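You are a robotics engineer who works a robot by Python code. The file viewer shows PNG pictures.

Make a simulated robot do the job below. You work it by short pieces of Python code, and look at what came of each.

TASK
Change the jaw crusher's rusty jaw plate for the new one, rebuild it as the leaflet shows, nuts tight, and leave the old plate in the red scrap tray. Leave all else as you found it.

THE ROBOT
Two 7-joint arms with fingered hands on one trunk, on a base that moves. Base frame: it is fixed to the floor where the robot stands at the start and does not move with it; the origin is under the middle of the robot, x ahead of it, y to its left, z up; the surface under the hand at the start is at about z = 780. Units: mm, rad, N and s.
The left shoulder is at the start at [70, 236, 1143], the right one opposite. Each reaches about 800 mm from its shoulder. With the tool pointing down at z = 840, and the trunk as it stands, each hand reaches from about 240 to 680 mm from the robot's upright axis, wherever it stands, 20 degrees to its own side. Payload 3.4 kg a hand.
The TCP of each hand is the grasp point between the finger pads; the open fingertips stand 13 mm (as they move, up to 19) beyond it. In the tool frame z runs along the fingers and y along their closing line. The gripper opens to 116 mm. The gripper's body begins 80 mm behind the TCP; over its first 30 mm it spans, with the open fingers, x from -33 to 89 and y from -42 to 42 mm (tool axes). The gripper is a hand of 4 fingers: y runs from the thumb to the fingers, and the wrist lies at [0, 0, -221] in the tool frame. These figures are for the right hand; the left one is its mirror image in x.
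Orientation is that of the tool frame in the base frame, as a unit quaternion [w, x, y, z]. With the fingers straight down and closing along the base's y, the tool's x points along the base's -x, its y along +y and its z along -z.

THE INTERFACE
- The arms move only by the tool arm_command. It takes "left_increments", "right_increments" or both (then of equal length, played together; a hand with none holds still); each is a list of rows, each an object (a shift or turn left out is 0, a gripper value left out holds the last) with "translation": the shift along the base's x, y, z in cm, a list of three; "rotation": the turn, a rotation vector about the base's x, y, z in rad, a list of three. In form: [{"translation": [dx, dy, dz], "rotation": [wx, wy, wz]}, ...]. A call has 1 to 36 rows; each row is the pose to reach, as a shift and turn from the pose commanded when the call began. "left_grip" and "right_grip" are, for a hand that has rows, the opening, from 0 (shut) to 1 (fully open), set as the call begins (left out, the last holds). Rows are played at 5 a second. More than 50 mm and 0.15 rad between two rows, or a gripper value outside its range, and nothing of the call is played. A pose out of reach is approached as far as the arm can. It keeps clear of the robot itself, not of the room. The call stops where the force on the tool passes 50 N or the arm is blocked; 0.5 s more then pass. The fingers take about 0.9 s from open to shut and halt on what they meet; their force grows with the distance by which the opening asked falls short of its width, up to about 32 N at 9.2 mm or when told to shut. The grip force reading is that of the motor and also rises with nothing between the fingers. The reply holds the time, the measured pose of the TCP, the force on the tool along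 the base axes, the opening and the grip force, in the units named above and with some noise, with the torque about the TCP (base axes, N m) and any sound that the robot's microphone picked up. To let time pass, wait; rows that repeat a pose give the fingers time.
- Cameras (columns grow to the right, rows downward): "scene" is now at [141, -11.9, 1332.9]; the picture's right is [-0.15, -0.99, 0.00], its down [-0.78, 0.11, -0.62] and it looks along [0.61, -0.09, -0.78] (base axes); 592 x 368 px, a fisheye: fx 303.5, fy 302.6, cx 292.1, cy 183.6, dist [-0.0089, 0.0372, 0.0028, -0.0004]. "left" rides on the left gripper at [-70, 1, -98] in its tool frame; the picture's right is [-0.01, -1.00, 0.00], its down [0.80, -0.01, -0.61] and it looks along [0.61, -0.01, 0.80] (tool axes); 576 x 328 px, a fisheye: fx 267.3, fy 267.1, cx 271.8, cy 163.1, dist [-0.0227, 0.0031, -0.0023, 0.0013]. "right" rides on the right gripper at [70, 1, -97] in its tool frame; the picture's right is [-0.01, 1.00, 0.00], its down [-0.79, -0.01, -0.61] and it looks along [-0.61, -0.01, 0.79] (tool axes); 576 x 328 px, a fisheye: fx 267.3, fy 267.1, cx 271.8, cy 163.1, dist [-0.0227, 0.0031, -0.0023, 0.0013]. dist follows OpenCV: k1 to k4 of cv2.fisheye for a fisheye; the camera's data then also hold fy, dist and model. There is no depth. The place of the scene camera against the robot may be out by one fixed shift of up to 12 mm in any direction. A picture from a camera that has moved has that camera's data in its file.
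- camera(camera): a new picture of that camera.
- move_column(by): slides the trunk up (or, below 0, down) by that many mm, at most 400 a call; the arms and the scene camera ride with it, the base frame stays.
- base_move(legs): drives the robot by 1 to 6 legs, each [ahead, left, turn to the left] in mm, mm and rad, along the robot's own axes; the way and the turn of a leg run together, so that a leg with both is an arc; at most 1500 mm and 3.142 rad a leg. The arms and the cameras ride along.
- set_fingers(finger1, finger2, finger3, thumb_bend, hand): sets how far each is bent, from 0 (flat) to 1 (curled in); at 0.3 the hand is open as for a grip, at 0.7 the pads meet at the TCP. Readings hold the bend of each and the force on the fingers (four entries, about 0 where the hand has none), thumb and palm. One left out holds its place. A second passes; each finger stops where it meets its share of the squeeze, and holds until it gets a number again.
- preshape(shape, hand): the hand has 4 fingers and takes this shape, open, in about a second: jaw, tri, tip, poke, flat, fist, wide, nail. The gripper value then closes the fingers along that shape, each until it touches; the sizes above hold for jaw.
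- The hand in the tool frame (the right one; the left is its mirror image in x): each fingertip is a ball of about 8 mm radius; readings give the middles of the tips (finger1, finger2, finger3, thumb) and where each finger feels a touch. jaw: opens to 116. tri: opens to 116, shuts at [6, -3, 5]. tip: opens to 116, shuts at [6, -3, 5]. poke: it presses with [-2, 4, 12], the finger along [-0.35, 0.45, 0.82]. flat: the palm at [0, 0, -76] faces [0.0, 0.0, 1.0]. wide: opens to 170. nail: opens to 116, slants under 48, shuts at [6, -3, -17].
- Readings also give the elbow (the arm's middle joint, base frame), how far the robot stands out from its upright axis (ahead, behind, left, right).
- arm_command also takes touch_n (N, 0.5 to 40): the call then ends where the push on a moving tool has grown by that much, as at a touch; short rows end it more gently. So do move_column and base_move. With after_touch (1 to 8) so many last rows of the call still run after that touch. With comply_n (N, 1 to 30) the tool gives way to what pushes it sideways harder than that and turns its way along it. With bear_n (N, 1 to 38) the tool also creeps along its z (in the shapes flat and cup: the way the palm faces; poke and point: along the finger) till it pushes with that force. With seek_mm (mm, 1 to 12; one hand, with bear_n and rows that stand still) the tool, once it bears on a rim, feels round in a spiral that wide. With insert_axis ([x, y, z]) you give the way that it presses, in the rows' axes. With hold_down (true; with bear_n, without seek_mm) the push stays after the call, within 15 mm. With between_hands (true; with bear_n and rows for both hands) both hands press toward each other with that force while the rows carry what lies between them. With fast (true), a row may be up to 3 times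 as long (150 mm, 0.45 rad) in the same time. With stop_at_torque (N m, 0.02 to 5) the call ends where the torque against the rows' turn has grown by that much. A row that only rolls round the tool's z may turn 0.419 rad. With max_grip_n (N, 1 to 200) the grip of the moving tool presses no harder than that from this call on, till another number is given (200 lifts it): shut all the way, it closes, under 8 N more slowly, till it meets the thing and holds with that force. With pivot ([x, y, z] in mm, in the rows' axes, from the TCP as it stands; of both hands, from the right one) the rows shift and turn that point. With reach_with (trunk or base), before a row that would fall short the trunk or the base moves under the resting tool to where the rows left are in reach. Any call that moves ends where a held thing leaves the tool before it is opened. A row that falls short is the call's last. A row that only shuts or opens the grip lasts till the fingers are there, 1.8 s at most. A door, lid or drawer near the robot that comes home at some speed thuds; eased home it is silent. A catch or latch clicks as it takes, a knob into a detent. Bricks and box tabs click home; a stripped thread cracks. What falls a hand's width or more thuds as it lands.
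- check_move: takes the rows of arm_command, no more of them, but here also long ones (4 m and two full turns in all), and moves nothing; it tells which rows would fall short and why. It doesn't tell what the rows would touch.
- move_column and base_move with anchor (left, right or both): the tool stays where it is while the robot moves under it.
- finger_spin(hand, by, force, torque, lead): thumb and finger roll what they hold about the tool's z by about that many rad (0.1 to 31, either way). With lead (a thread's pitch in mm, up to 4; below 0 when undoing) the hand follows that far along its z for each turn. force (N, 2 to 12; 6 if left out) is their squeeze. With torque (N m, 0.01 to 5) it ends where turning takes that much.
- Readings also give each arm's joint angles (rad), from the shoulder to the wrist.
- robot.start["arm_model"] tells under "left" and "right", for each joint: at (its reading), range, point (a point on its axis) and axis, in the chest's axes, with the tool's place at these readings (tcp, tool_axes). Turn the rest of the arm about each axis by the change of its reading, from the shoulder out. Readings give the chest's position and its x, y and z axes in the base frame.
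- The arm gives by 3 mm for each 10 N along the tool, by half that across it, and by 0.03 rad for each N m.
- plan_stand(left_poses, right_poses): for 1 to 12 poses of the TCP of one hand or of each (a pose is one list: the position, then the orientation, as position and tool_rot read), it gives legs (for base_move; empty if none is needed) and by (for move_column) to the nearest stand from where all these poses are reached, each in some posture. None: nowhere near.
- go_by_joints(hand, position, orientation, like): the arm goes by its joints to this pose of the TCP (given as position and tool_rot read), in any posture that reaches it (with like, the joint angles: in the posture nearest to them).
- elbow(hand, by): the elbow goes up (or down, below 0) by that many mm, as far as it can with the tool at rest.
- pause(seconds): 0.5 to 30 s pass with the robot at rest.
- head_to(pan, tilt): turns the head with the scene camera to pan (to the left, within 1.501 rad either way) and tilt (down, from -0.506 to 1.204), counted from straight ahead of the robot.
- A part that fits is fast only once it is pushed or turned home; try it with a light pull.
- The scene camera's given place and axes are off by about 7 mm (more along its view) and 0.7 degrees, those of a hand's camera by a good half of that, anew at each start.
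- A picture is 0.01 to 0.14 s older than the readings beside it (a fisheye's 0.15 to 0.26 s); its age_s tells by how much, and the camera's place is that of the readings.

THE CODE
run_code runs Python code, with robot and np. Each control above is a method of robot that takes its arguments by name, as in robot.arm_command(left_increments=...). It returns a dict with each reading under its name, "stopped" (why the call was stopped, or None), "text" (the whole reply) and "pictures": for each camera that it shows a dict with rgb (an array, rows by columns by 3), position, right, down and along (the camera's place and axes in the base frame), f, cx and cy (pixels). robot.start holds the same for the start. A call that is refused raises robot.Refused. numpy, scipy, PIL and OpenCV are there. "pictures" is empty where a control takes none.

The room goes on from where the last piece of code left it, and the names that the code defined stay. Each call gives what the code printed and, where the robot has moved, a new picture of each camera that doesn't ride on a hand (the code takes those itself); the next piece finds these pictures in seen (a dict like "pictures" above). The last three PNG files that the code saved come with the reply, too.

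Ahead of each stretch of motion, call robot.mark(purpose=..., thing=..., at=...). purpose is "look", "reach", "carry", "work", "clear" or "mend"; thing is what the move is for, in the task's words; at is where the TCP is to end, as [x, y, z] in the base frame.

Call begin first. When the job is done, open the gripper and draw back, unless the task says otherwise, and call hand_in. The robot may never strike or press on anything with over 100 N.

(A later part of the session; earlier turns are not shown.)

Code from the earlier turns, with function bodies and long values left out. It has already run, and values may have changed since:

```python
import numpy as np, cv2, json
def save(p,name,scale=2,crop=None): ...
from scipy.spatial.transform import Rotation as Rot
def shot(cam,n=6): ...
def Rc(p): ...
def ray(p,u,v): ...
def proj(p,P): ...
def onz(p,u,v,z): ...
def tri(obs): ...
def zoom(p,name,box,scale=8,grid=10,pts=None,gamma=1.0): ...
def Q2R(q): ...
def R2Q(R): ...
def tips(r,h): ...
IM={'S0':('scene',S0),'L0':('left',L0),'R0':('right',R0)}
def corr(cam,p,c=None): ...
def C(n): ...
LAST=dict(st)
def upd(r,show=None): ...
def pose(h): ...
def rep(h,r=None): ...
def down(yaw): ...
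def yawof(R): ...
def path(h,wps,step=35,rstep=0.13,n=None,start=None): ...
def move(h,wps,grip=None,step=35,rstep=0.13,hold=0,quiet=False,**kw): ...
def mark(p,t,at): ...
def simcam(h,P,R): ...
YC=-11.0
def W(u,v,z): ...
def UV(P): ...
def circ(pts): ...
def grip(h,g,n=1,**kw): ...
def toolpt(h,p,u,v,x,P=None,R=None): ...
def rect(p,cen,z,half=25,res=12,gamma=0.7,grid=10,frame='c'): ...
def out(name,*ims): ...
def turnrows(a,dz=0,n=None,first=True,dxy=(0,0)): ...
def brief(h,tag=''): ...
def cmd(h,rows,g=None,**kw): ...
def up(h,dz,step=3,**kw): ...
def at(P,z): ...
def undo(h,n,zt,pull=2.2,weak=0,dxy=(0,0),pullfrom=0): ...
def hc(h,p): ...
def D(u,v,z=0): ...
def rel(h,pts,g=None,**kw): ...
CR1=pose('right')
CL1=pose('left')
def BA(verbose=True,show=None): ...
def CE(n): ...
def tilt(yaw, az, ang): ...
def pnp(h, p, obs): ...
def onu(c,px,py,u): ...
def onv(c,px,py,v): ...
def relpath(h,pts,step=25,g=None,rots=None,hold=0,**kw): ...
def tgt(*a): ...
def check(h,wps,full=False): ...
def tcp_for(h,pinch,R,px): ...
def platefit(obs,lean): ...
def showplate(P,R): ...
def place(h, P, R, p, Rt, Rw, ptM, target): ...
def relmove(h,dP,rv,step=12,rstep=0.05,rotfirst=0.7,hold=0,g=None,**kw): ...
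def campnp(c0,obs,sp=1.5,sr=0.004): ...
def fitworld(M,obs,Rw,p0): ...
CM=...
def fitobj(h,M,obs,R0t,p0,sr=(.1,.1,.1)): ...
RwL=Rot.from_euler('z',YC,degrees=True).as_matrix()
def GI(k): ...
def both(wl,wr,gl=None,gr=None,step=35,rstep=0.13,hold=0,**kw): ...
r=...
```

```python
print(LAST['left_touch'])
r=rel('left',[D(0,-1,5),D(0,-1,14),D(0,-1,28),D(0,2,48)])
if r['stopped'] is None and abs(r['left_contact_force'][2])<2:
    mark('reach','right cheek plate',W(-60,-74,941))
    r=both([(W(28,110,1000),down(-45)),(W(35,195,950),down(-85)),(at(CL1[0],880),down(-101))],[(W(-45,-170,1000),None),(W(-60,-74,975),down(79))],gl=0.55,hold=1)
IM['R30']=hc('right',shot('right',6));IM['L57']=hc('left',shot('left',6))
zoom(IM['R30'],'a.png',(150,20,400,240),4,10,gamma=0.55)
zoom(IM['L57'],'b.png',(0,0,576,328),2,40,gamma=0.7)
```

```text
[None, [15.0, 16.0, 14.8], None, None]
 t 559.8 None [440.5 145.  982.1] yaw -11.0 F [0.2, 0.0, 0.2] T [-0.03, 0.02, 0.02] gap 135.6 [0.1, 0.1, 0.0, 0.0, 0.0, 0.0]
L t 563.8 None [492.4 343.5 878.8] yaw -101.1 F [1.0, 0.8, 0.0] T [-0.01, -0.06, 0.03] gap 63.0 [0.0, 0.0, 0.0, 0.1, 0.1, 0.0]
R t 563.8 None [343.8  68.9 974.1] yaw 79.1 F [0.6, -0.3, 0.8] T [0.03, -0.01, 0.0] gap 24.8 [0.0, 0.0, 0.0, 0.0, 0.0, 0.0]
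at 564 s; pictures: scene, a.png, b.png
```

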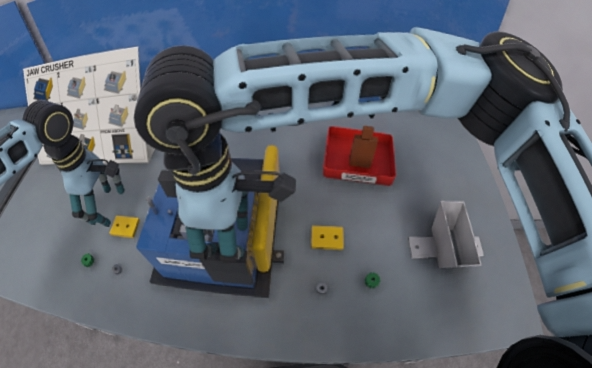

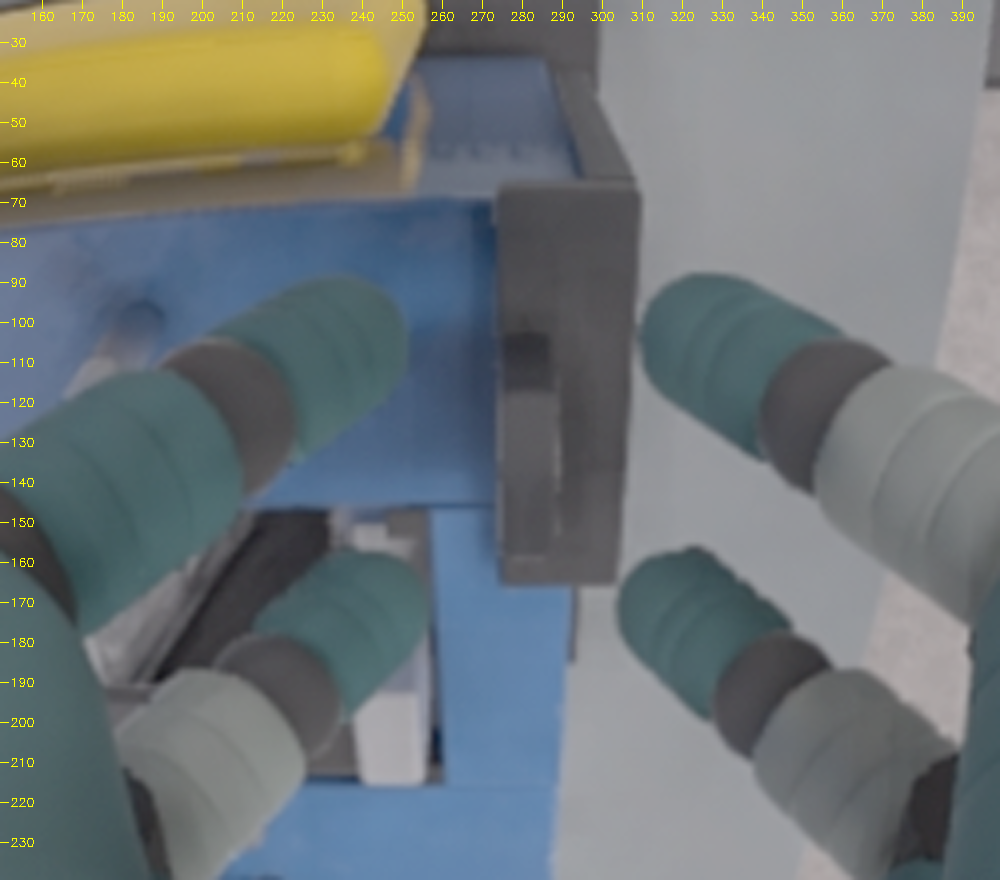

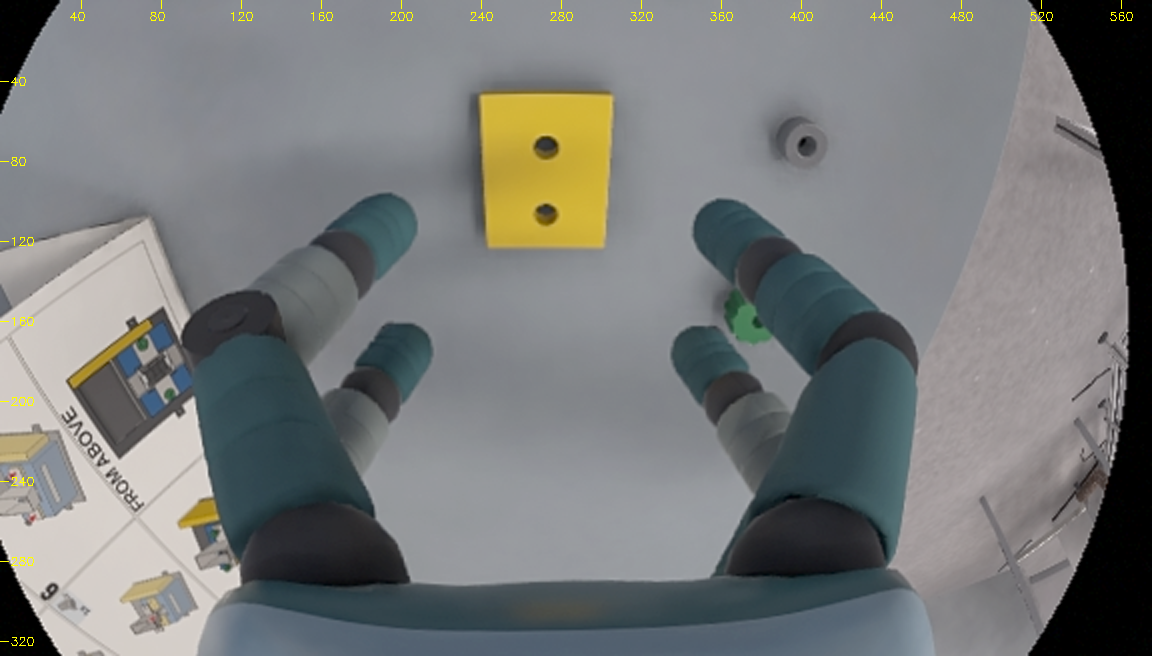

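```python
r=move('right',[(W(-60,-74,941.3),down(79))],step=10,hold=1,quiet=True);brief('right')
IM['R31']=hc('right',shot('right',6))
zoom(IM['R31'],'a.png',(150,40,400,260),4,10,gamma=0.55)
```

```text
t 565.1 None [343.8  68.4 941.6] yaw 79.0 F [-0.2, -0.1, -0.2] T [0.0, 0.0, -0.02] gap 24.8 [0.1, 0.0, 0.0, 0.0, 0.0, 0.0]
at 565 s; pictures: scene, a.png
```

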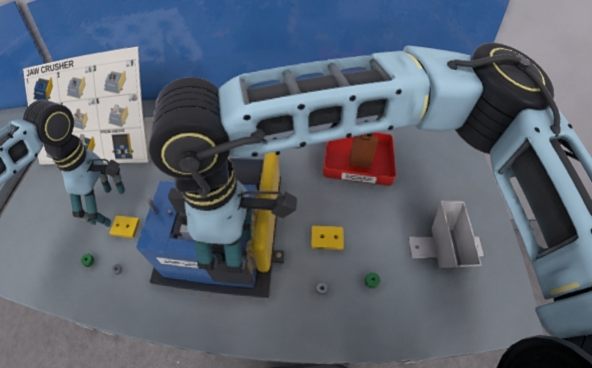

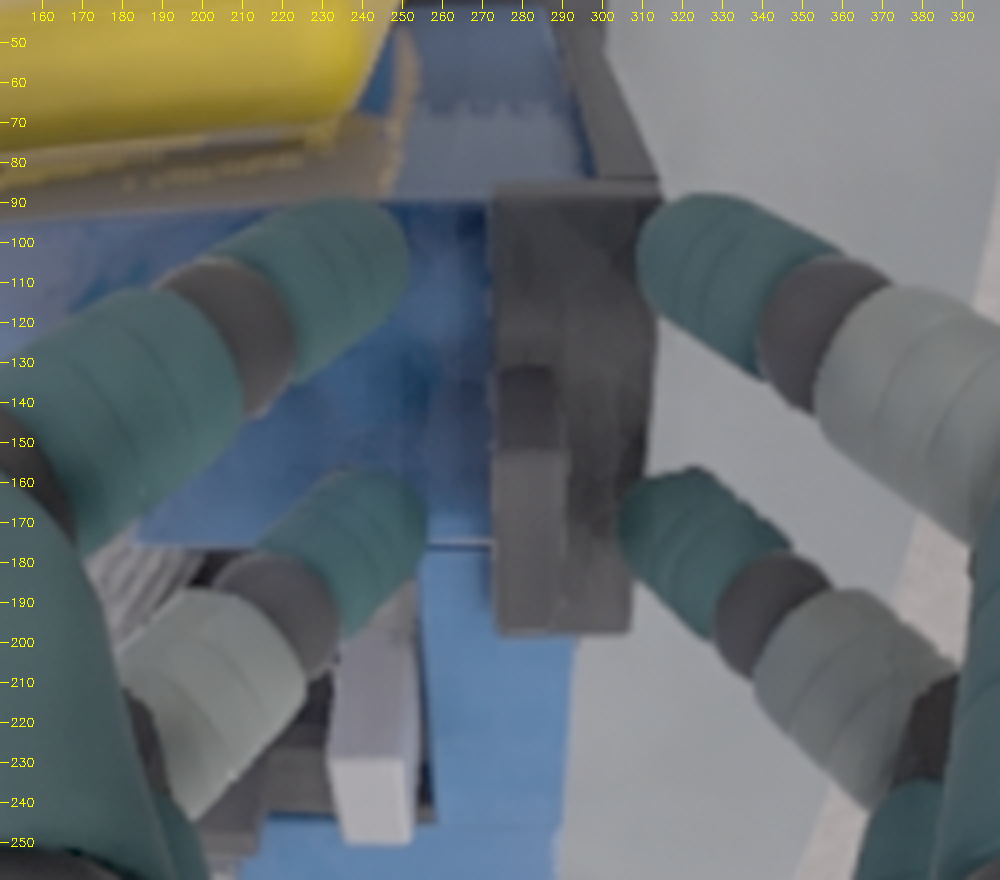

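```python
r=rel('right',[[0,0,0]],g=0,max_grip_n=30)
print(r['right_bend'],r['right_touch'],r['right_fingertips'])
def pz(u,v,z,yaw): R=down(yaw); return (W(u,v,z)-R@np.array([-19.,0,0]),R)
mark('carry','right cheek plate',W(19.2,-16,935.5))
r=relpath('right',[D(-1,0,5),D(-8,0,14),D(-14,0,35)],step=7)
print(r['right_bend'],r['right_touch'])
if r['stopped'] is None and r['right_contact_force'][2]<-3:
    wp=[pz(-74,-53,1040,79),pz(-68,-48,1068,95),pz(-45,-32,1072,140),pz(0,-23,1058,169)]
    check('right',wp)
    r=move('right',wp,step=20,rstep=0.1,hold=2,quiet=True);brief('right');print(r['right_touch'],UV(pose('right')[0]))
IM['R32']=hc('right',shot('right',8)); IM['S58']=corr('scene',shot('scene',8))
zoom(IM['R32'],'a.png',(170,10,390,220),5,10,gamma=0.55)
zoom(IM['S58'],'b.png',(160,120,280,260),7,10,gamma=0.55)
```

```text
t 566.9 None [343.7  68.4 941.3] yaw 79.1 F [0.2, -0.4, -0.8] T [-0.07, 0.02, 0.0] gap 0.0 [0.0, 26.0, 26.0, 0.0, 0.1, 0.0]
[0.71, 0.69, 0.7, 0.72] [None, [-18.6, 4.6, 4.1], [-18.9, -3.5, 4.4], None] [[19.0, 6.3, 4.3], [-19.8, 10.3, 3.9], [-19.1, -8.0, 3.8], [18.7, -4.2, 2.8]]
 t 568.5 None [331.3  69.1 974.7] yaw 79.1 F [0.0, -0.1, -5.4] T [-0.12, -0.01, 0.0] gap 0.0 [0.0, 27.0, 26.9, 0.0, 0.0, 0.1]
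[0.71, 0.69, 0.7, 0.72] [None, [-18.8, 5.0, 3.9], [-18.9, -2.7, 4.3], None]
   every row is in reach
 t 572.9 None [ 430.1  103.6 1058.5] yaw 169.0 F [-1.4, 0.0, -5.1] T [0.03, -0.11, 0.0] gap 0.0 [0.0, 27.2, 26.9, 0.1, 0.0, 0.0]
[None, [-19.5, 5.9, 4.0], [-19.6, -3.0, 3.7], None] [  18.7  -22.5 1058.5]
at 573 s; pictures: scene, a.png, b.png
```

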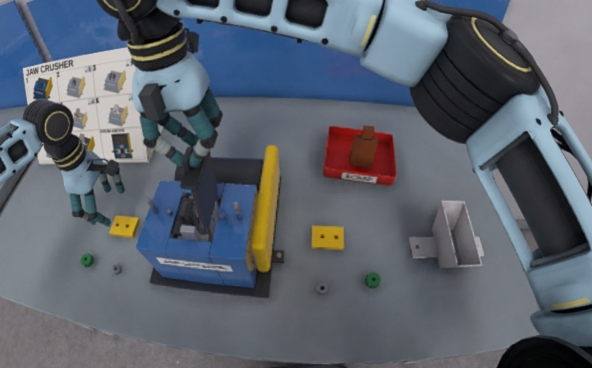

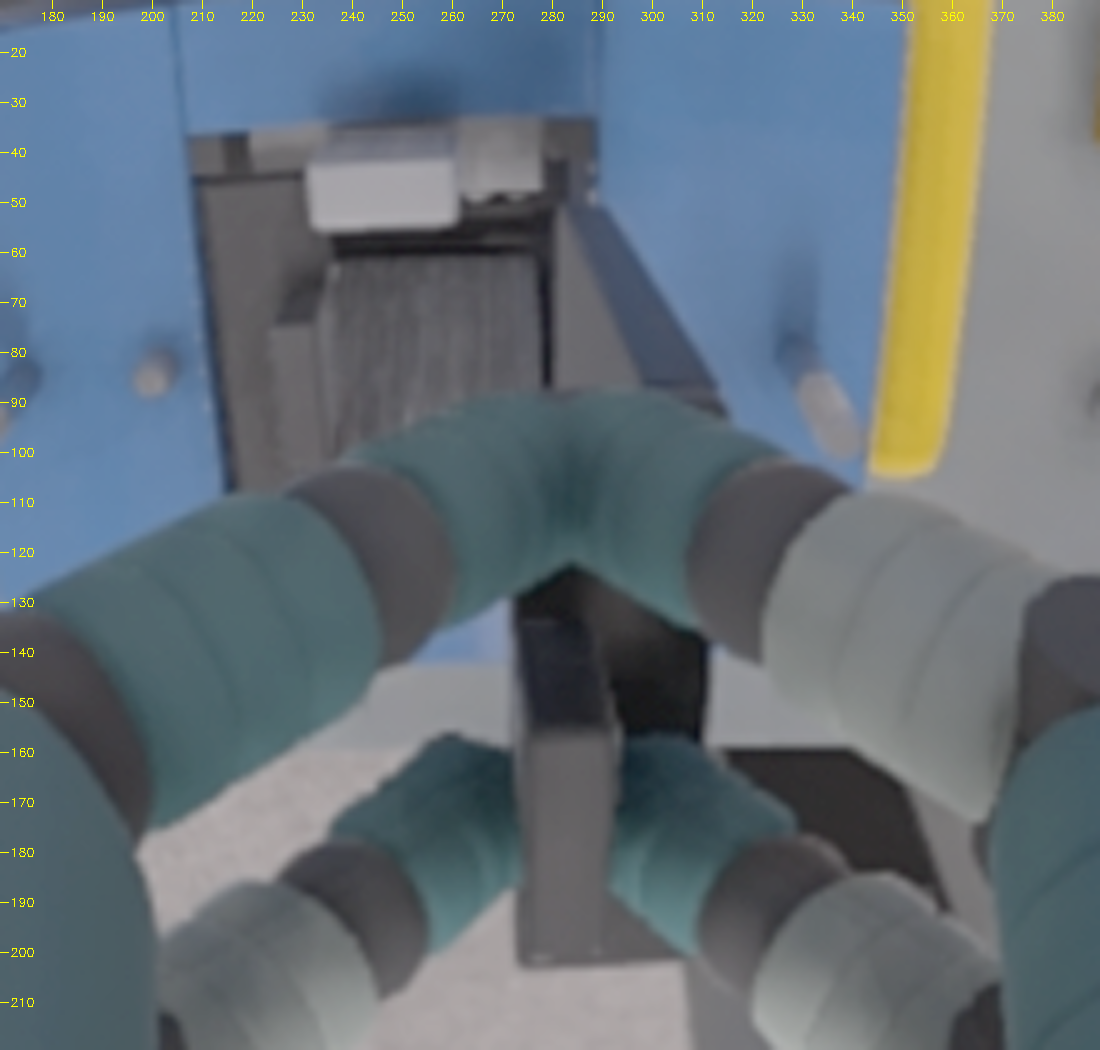

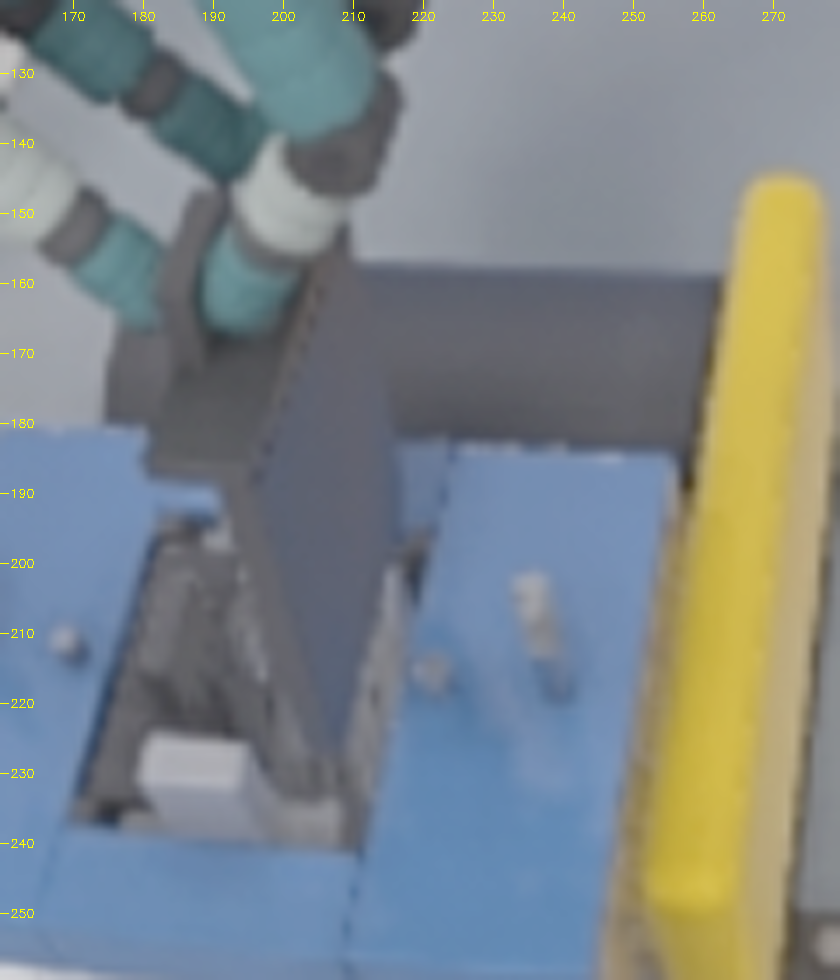

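```python
zoom(IM['R32'],'a.png',(200,25,320,105),9,10,gamma=0.55)
zoom(IM['S58'],'b.png',(175,170,235,245),13,5,gamma=0.55)
```

```text
at 573 s; pictures: a.png, b.png
```

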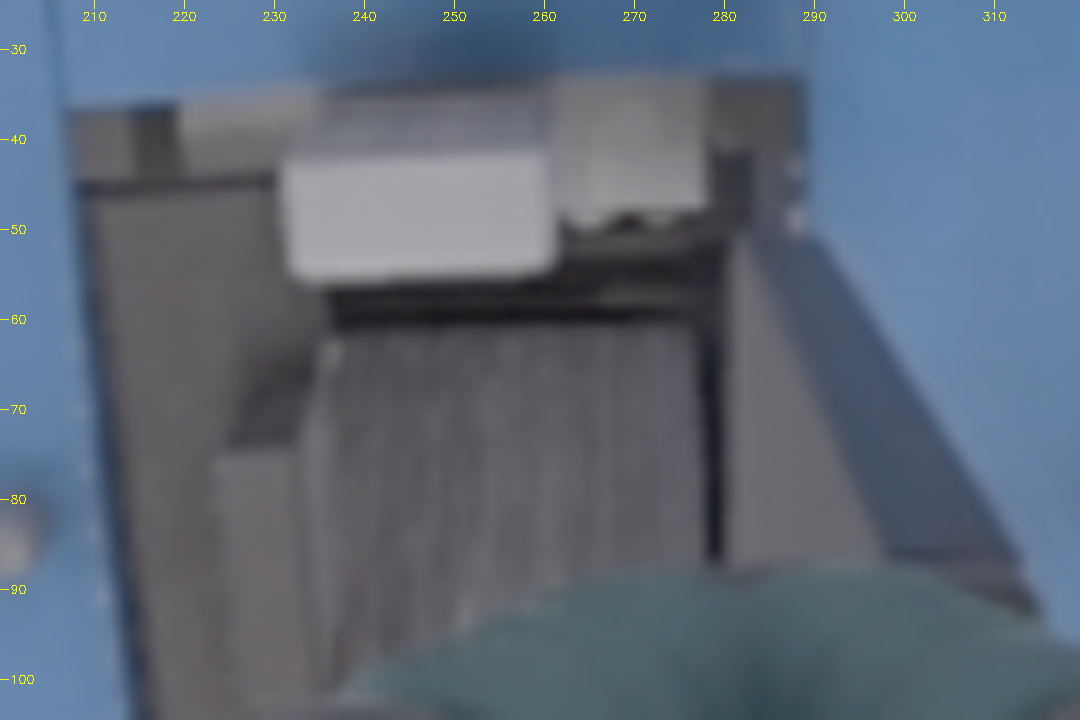

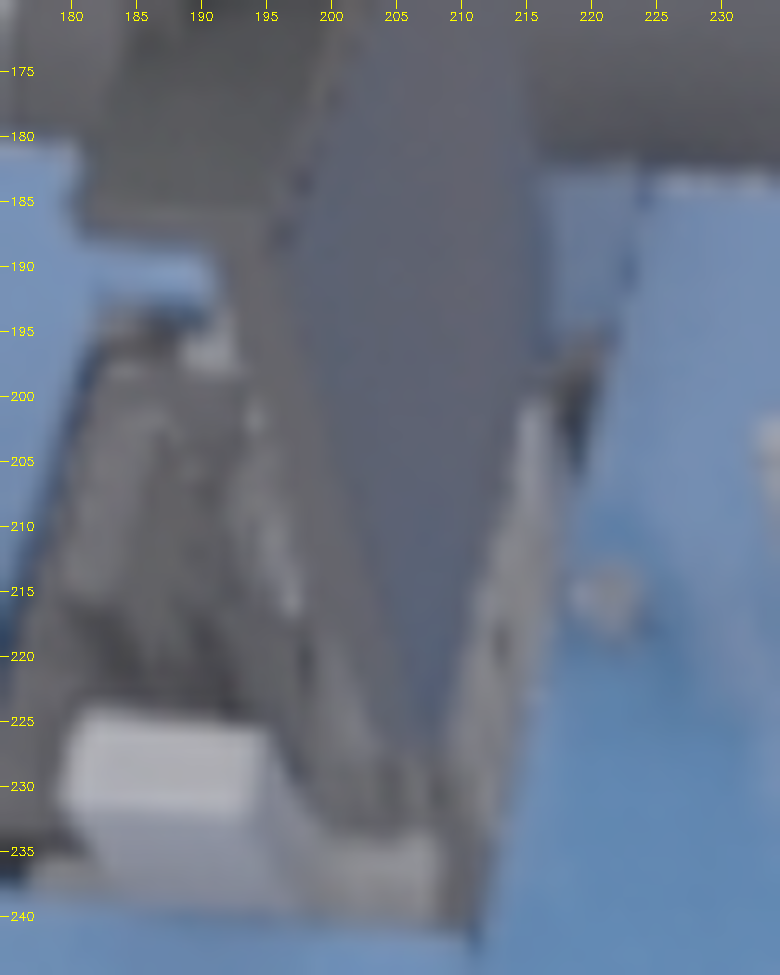

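```python
Pt,Rt_=pnp('right',IM['R32'],[('gFR',260.3,41.5),('gNR',261.3,54.7),('gFL',231,43),('gNL',232,56.2),('chFL',206.7,36.7),('chFR',289,32.7),('dowL',200,85.5),('nutR',338,97)])
cr=simcam('right',Pt,Rt_);print(UV(Pt))
cs=campnp(IM['S58'],[('chNL',168.3,237.3),('chNR',210.7,241.6),('dowR',221,214.7),('dowL',168.5,211),('nutR',235.3,202.5)])
RwR=Rot.from_euler('z',YC+180,degrees=True).as_matrix()
CM2=dict(CM); CM2.update({'cNo':(-35.3,16.6,-108),'cNi':(-35.3,9.2,-108),'uNp':(-35.3,9.2,-25.2),'uNo':(-35.3,16.6,-25.2),'bFo':(32.5,16.6,-117),'bFi':(32.5,9.2,-117),'bNo':(-32.5,16.6,-117),'bNi':(-32.5,9.2,-117)})
# for the right cheek the model's N is the far side
pw,Rw=fitworld(CM2,[(cr,'tNi',274.3,155.7),(cr,'tNo',290.3,155.5),(cr,'tFi',274,202.5),(cr,'tFo',289,201.5),(cr,'hNo',315,92),(cr,'uNp',298.5,86.3),(cr,'uNo',313,86),(cr,'cNo',290.5,50.3),(cr,'cNi',282.3,50.3),(cr,'hFo',307,202),(cs,'hFi',179.7,185.5),(cs,'hFo',196,186.5),(cs,'bFo',208.3,227.5),(cs,'bNo',216,196)],RwR,W(0,-23,1060))
print(np.degrees(Rot.from_matrix(RwL.T@Rw@RwR.T@RwL).as_rotvec()))
print('bottom inner',[UV(onz(cr,u,v,943)).round(1) for u,v in [(280.3,53),(280,85)]])
print('far jaw side',[UV(onz(cr,u,v,912)).round(1) for u,v in [(278,34),(278,47)]],'wall',[UV(onz(cr,u,v,919.3)).round(1) for u,v in [(289,33),(289,48)]])
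print('near jaw side (scene)',[UV(onz(cs,u,v,912)).round(1) for u,v in [(207.8,234),(207.5,240)]],'wall',UV(onz(cs,211.5,237,919.3)).round(1))
print('near jaw side low',[onu(cr,a,b,u).round(1) for a,b,u in [(276.8,62,-8),(278,85,-25)]])
```

```text
res [ 0.2 -0.  -0.5 -0.3  0.1 -0.2  0.1 -0.6  0.4 -0.  -0.5  0.1 -0.1  0.5
  0.3  0.6] d [1.4 0.4 1.2] [ 0.  -0.  -0.1]
[  20.   -21.9 1059.7]
cam res 0.66 [ 0.  -0.  -0.5]
fit res [-0.1 -0.1  1.3 -0.7  1.1 -2.4  1.3 -2.2 -0.6  0.5 -1.4  2.1 -0.9  2.2
  1.1  1.4 -0.3  1.6 -0.4 -0.8 -1.1 -1.2 -2.1 -1.2  0.1 -1.8  0.8 -4.6]
{'tFo': [-10.1, -27.4, 1063.8], 'tFi': [-10.2, -19.8, 1064.1], 'tNo': [17.3, -27.2, 1063.1], 'tNi': [17.2, -19.5, 1063.4], 'fFo': [-10.6, -26.7, 1044.5], 'fFi': [-10.7, -19.0, 1044.9], 'hFo': [-32.1, -39.7, 1044.6], 'hFi': [-32.3, -19.2, 1045.5], 'hNo': [38.5, -38.9, 1042.7], 'hNi': [38.3, -18.5, 1043.5], 'uFi': [-32.5, -19.0, 1039.6], 'uFp': [-32.3, -32.0, 1039.0], 'bFo': [-32.1, -35.8, 947.0], 'bFi': [-32.1, -28.4, 947.3], 'bNo': [32.9, -35.1, 945.2], 'bNi': [32.8, -27.7, 945.5], 'cNo': [36.0, -35.4, 954.1], 'cNi': [35.9, -28.0, 954.4], 'uNp': [38.2, -31.3, 1037.1], 'uNo': [38.3, -38.7, 1036.8]}
[2.3 1.6 0.6]
bottom inner [array([ 32. , -27.2, 943. ]), array([  3.3, -27. , 943. ])]
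far jaw side [array([ 42.7, -26.5, 912. ]), array([ 30. , -26.5, 912. ])] wall [array([ 45. , -35.9, 919.3]), array([ 30.7, -36.1, 919.3])]
near jaw side (scene) [array([-27.8, -25.5, 912. ]), array([-38.5, -27.3, 912. ])] wall [-36.3 -35.2 919.3]
near jaw side low [array([ -8. , -27.7, 833.5]), array([-25. , -27.8, 870.6])]
at 573 s; pictures: none, as the robot has not moved
```

```python
pts=[D(-0.7,0,-5),D(-1.2,0,-10),D(-1.2,0,-15),D(-1.2,0,-20),D(-1.2,0,-24),D(-1.2,0,-27),D(-1.2,-1,-29.5),D(-1.2,-1.8,-32),D(-1.2,-1.8,-35),D(-1.2,-1.2,-38),D(-1.5,0,-42),D(-1.8,1.5,-46),D(-2,3,-51),D(-2.2,4,-56),D(-2.4,4.5,-61),D(-2.4,4.5,-66),D(-2.4,4.5,-71)]
r=rel('right',pts,touch_n=3.5)
print(UV(pose('right')[0]),r['right_bend'],r['right_touch'])
IM['R33']=hc('right',shot('right',6)); IM['S59']=corr('scene',shot('scene',6))
zoom(IM['R33'],'a.png',(170,10,390,220),5,10,gamma=0.55)
zoom(IM['S59'],'b.png',(160,140,260,260),8,10,gamma=0.55)
```

```text
t 577.0 None [426.8 108.  988.7] yaw 169.0 F [-0.8, -1.1, -5.6] T [-0.06, -0.1, 0.06] gap 0.0 [0.0, 27.4, 26.6, 0.0, 0.0, 0.0]
[ 14.7 -18.8 988.7] [0.71, 0.69, 0.7, 0.72] [None, [-18.9, 5.1, 4.2], [-18.9, -3.0, 3.8], None]
at 577 s; pictures: scene, a.png, b.png
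```

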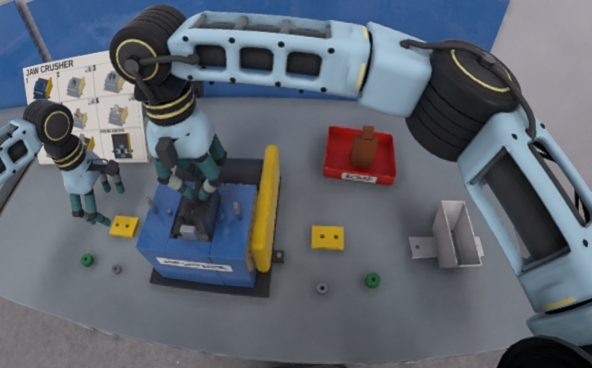

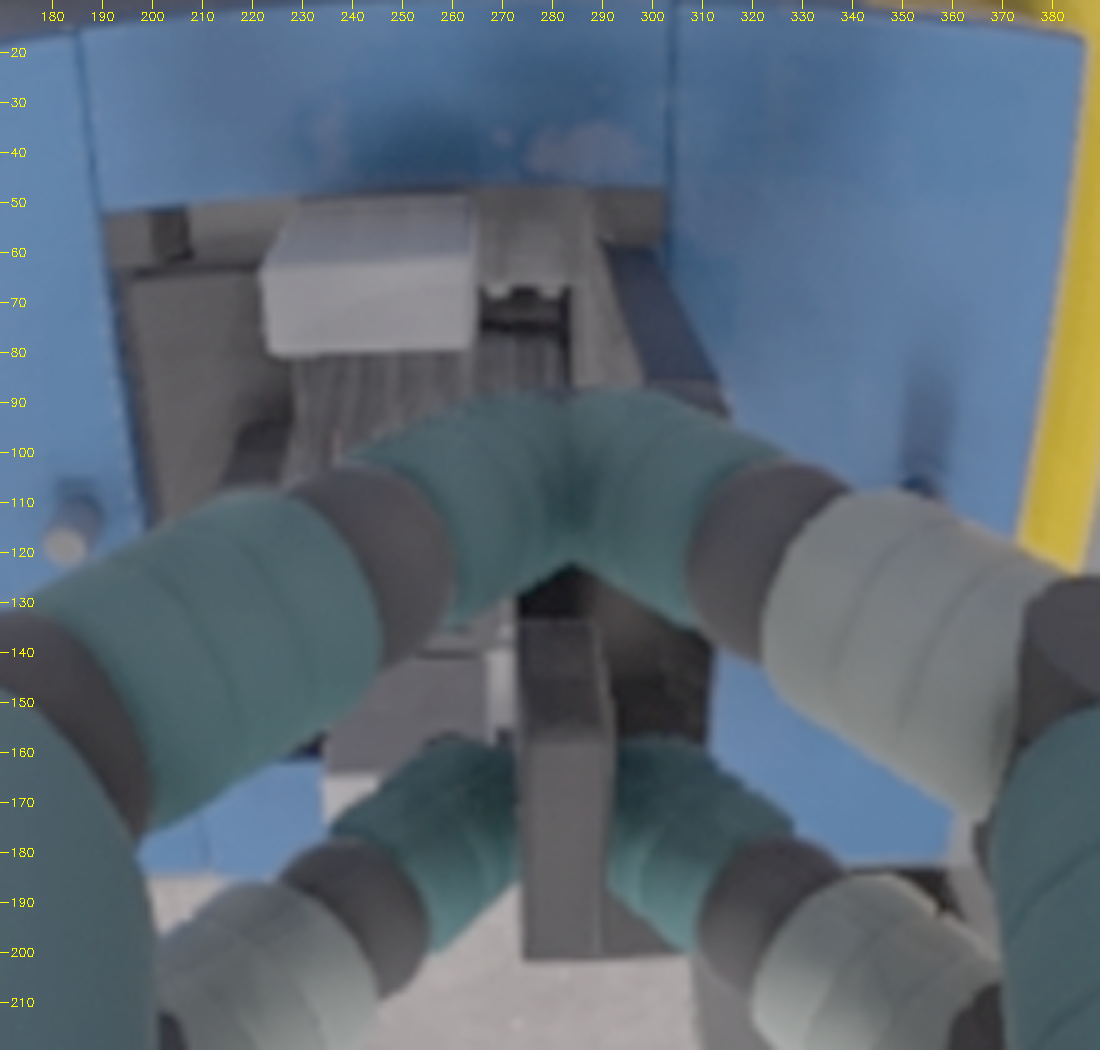

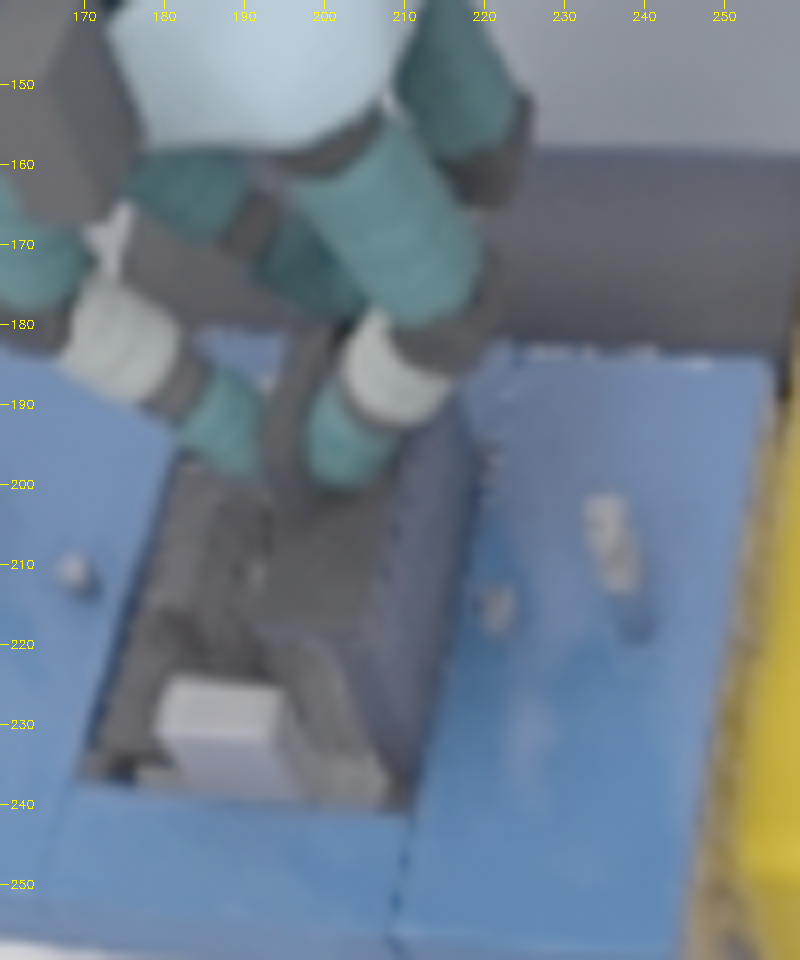

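```python
r=upd(robot.set_fingers(finger1=0.2,thumb_bend=0.2,hand='right'))
print(r['time'],r['right_bend'],r['right_finger forces'],r['right_contact_force'])
if r['right_bend'][0]<0.45 and r['right_bend'][3]<0.45:
    pts=[D(0.3,0.3,-5),D(0.6,0.5,-10)]+[D(1,0.8,-z) for z in (15,20,25,30,35,40,44,48,51,54,57)]
    r=rel('right',pts,touch_n=7)
    print(UV(pose('right')[0]),r['right_bend'],r['right_touch'])
IM['R34']=hc('right',shot('right',6))
zoom(IM['R34'],'a.png',(150,60,370,260),5,10,gamma=0.55)
```

```text
579.0 [0.36, 0.68, 0.7, 0.26] [0.0, 12.2, 11.5, 0.1, 0.0, 0.0] [0.4, -0.6, -0.1]
 t 582.0 None [428.3 109.3 935.6] yaw 168.9 F [-0.1, 1.5, 1.9] T [0.02, 0.01, -0.01] gap 116.6 [0.1, 11.9, 12.8, 0.1, 0.0, 0.0]
[ 15.9 -17.3 935.6] [0.36, 0.68, 0.7, 0.26] [None, [-19.0, 5.3, 4.6], [-19.0, -2.6, 3.6], None]
at 582 s; pictures: scene, a.png
```

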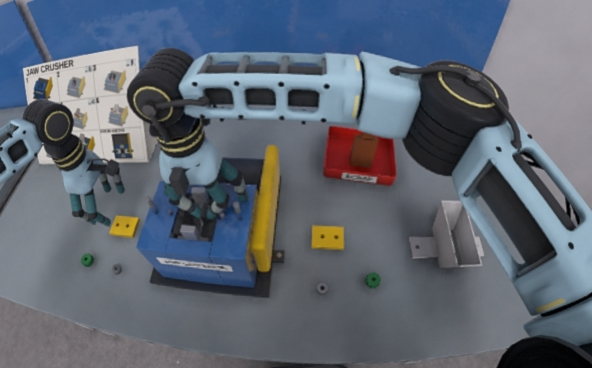

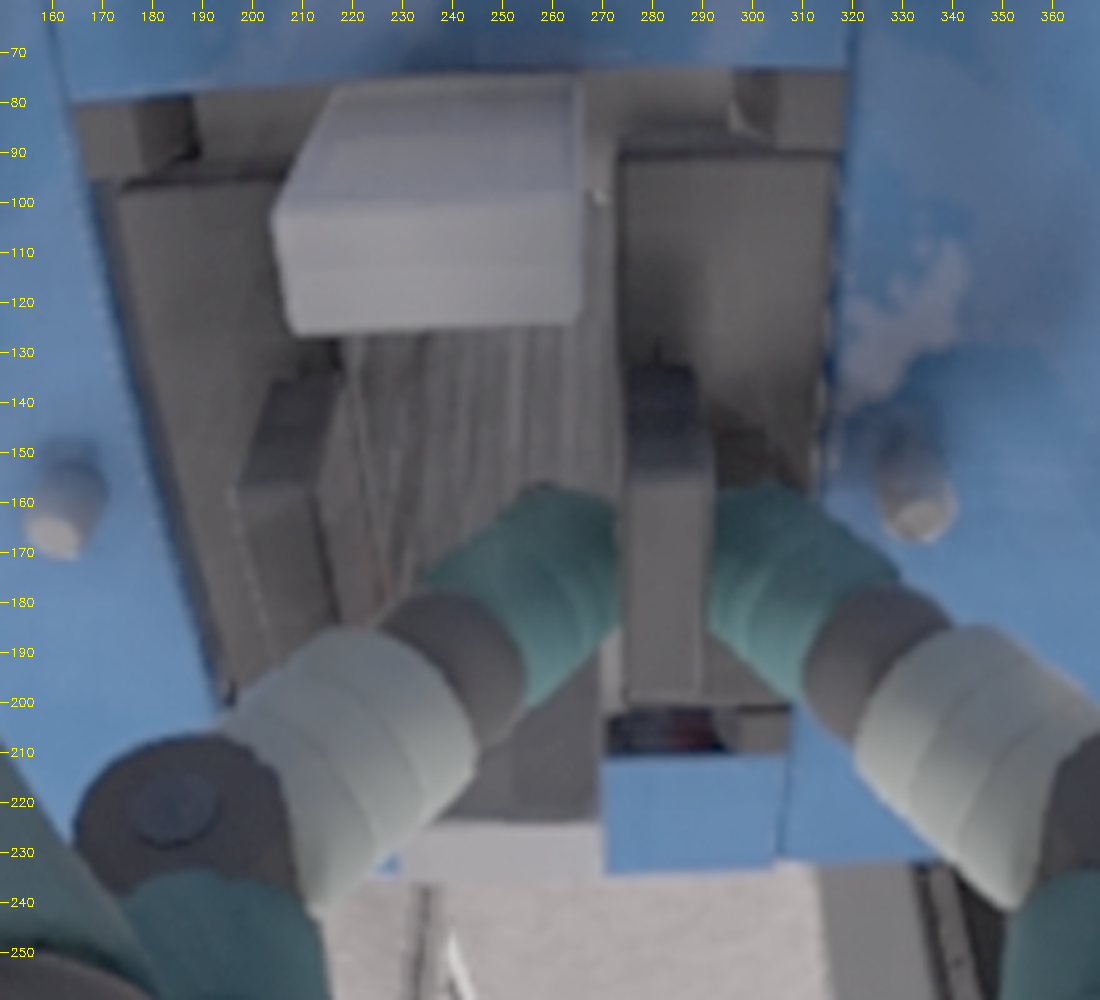

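```python
mark('clear','right cheek plate',W(16,-17,985))
r=upd(robot.set_fingers(finger2=0.66,finger3=0.67,hand='right'))
print(r['right_bend'],r['right_finger forces'],r['right_touch'])
r=rel('right',[D(0,0.5,5),D(0,0.5,14),D(0,0.5,28),D(0,-2,48)])
IM['R35']=hc('right',shot('right',4))
if r['stopped'] is None and abs(r['right_contact_force'][2])<2:
    mark('reach','right yellow clamp',CR1[0])
    r=move('right',[(W(28,-110,1000),down(135)),(W(45,-200,950),down(95)),(at(CR1[0],850),down(79))],grip=0.55,hold=1,quiet=True);brief('right')
IM['R36']=hc('right',shot('right',6));IM['L58']=hc('left',shot('left',6))
zoom(IM['R36'],'a.png',(200,20,360,200),5,10,gamma=0.8)
zoom(IM['L58'],'b.png',(200,20,360,200),5,10,gamma=0.8)
zoom(IM['R35'],'c.png',(150,20,390,240),4,10,gamma=0.55)
```

```text
Traceback (most recent call last):
  File "code127", line 4, in <module>
    print(r['right_bend'],r['right_finger forces'],r['right_touch'])
                                                   ~^^^^^^^^^^^^^^^
KeyError: 'right_touch'
at 584 s; pictures: scene
```

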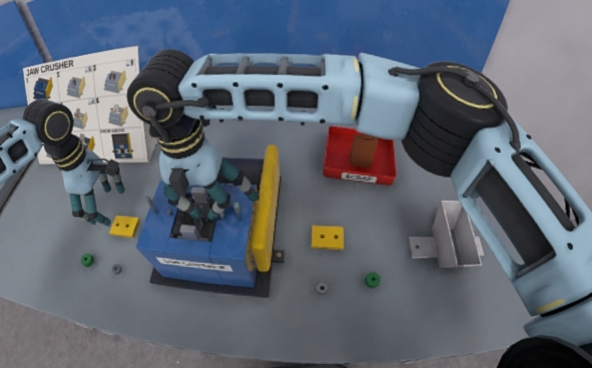

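```python
print(r['right_bend'],r['right_finger forces'])
r=rel('right',[D(0,0.5,5),D(0,0.5,14),D(0,0.5,28),D(0,-2,48)])
IM['R35']=hc('right',shot('right',4))
if r['stopped'] is None and abs(r['right_contact_force'][2])<2:
    mark('reach','right yellow clamp',CR1[0])
    r=move('right',[(W(28,-110,1000),down(135)),(W(45,-200,950),down(95)),(at(CR1[0],850),down(79))],grip=0.55,hold=1,quiet=True);brief('right')
IM['R36']=hc('right',shot('right',6));IM['L58']=hc('left',shot('left',6))
zoom(IM['R36'],'a.png',(200,20,360,200),5,10,gamma=0.8)
zoom(IM['L58'],'b.png',(200,20,360,200),5,10,gamma=0.8)
zoom(IM['R35'],'c.png',(150,20,390,240),4,10,gamma=0.55)
```

```text
[0.2, 0.66, 0.67, 0.26] [0.0, 0.0, 0.1, 0.0, 0.0, 0.0]
 t 585.7 None [429.  105.3 979.8] yaw 168.9 F [-0.6, -1.3, 0.3] T [-0.01, 0.0, 0.03] gap 135.2 [0.0, 0.0, 0.0, 0.1, 0.1, 0.0]
 t 588.9 None [ 422.3 -102.4  849.4] yaw 79.1 F [0.5, -0.3, 0.1] T [0.05, 0.01, 0.0] gap 64.3 [0.0, 0.1, 0.0, 0.0, 0.0, 0.2]
at 589 s; pictures: scene, a.png, b.png, c.png
```

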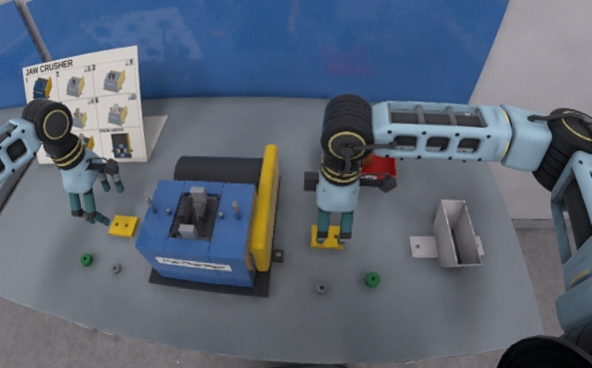

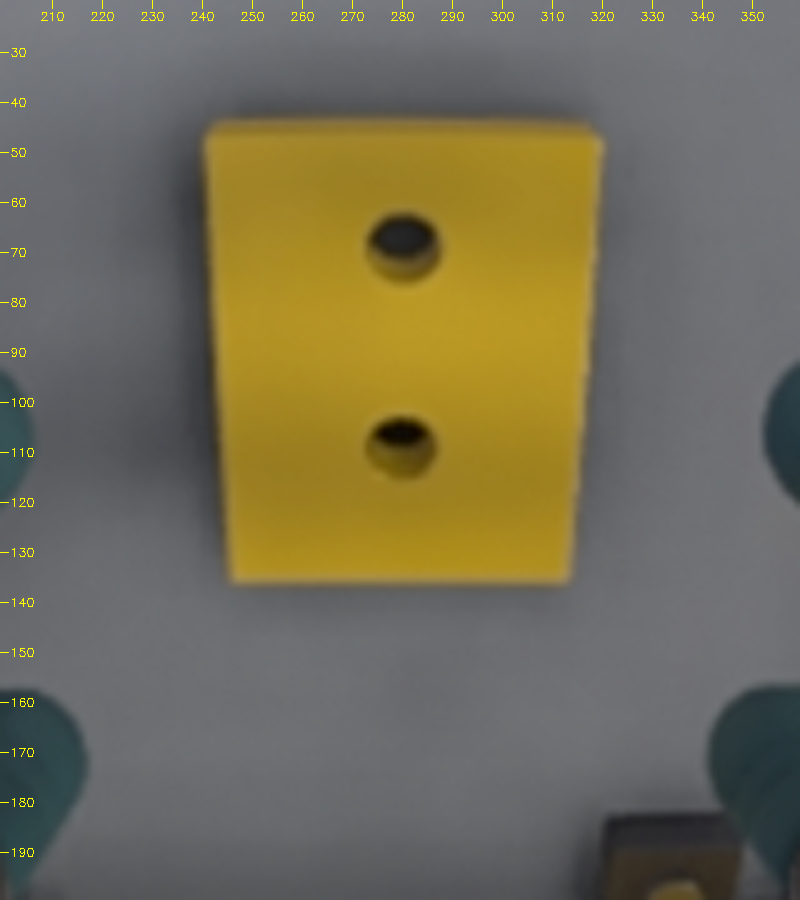

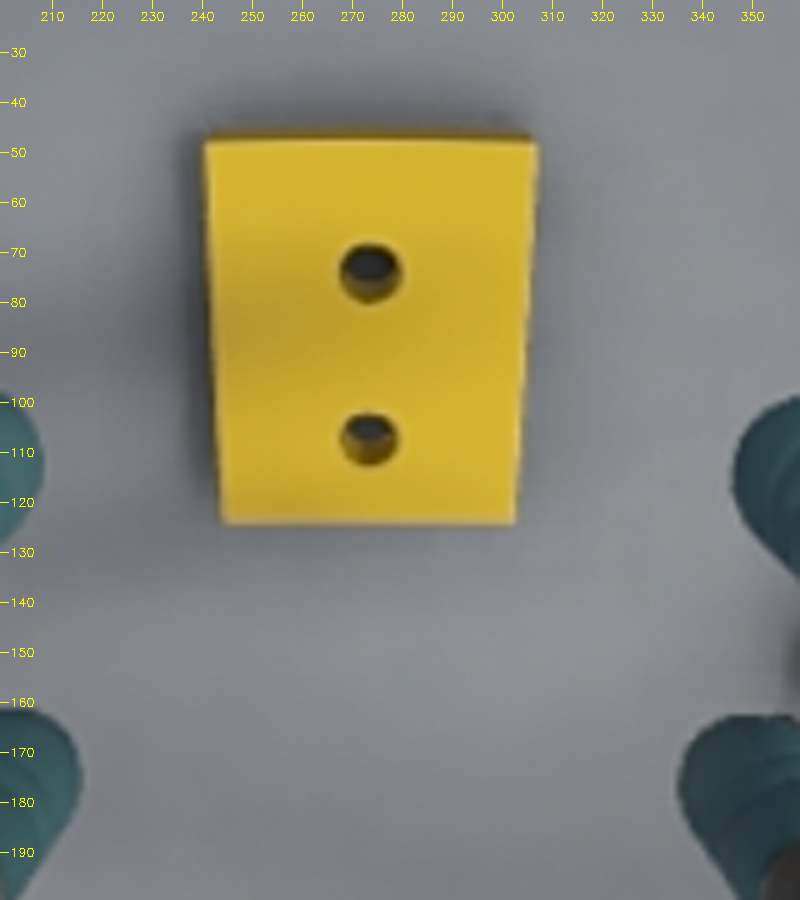

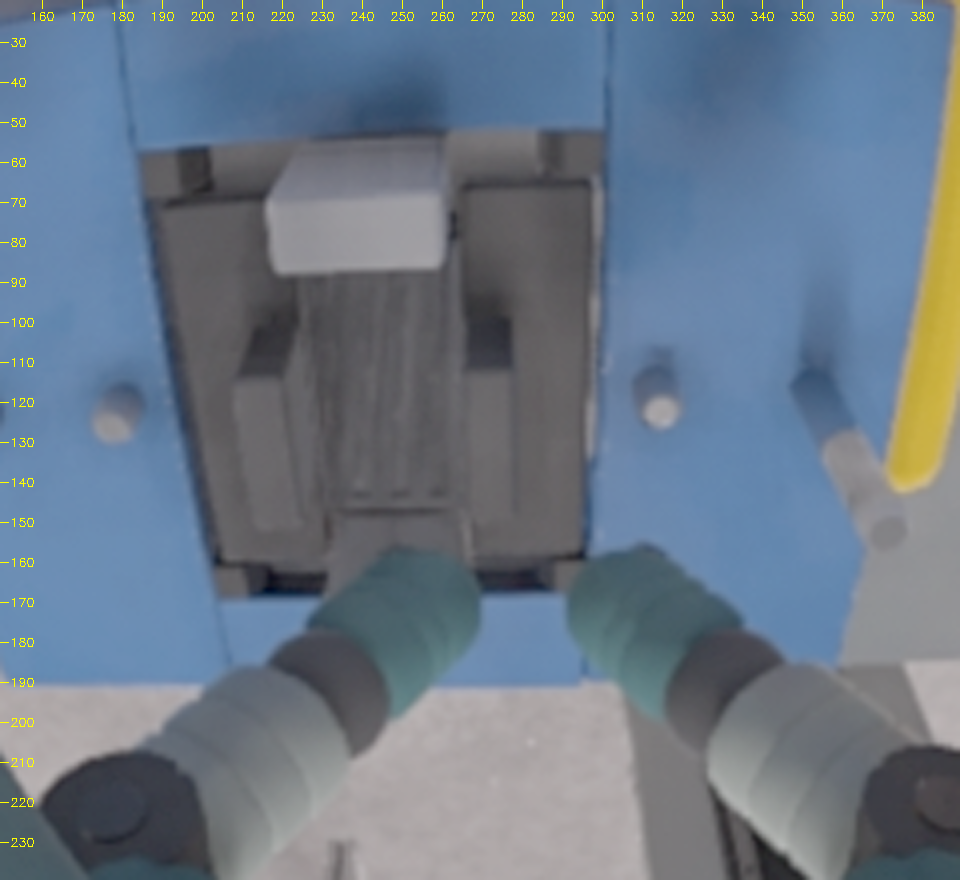

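```python
def intool(h,px,py,z):
    c=simcam(h,np.zeros(3),np.eye(3)); d=ray(c,px,py); return c['position']+d*(z-c['position'][2])/d[2]
for h,k,hp,ip in [('right','R36',[(280.3,69),(279.8,109)],[(279.5,109),(279,162)]),('left','L58',[(273.5,74),(273.3,107.5)],[(276.5,129.5),(276,176)])]:
    P,R=pose(h)
    a=[onz(IM[k],u,v,790) for u,v in hp]; print(h,[UV(x).round(1) for x in a],np.linalg.norm(a[0]-a[1]).round(1),'TCP',UV(P).round(1))
    print('  now in tool',[(R.T@(x-P)).round(1) for x in a])
    for z in (3,4,5): print('  orig',[intool(h,u,v,z).round(1) for u,v in ip])
zoom(GI('R13'),'a.png',(170,40,390,240),4,10,gamma=0.7)
zoom(GI('L21'),'b.png',(170,40,390,240),4,10,gamma=0.7)
zoom(GI('R14'),'c.png',(170,40,390,240),4,10,gamma=0.7)
```

```text
right [array([  48.5, -243. ,  790. ]), array([  48.6, -215.3,  790. ])] 27.7 TCP [  50.4 -226.2  849.4]
  now in tool [array([16.8,  2.1, 59.4]), array([-10.9,   1.9,  59.4])]
  orig [array([16.7,  0. ,  3. ]), array([-11.5,  -0. ,   3. ])]
  orig [array([16.2,  0. ,  4. ]), array([-12.3,   0. ,   4. ])]
  orig [array([15.7,  0.1,  5. ]), array([-13.1,   0. ,   5. ])]
left [array([ 34.8, 213.9, 790. ]), array([ 34.5, 241.9, 790. ])] 28.0 TCP [ 33.8 224.8 880. ]
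  now in tool [array([-10.3,   0.8,  90.1]), array([17.8,  0.5, 89.9])]
  orig [array([-13. ,   0.1,   3. ]), array([14.5, -0.3,  3. ])]
  orig [array([-12.4,   0.1,   4. ]), array([15.3, -0.3,  4. ])]
  orig [array([-11.8,   0. ,   5. ]), array([16.2, -0.4,  5. ])]
at 589 s; pictures: a.png, b.png, c.png
```

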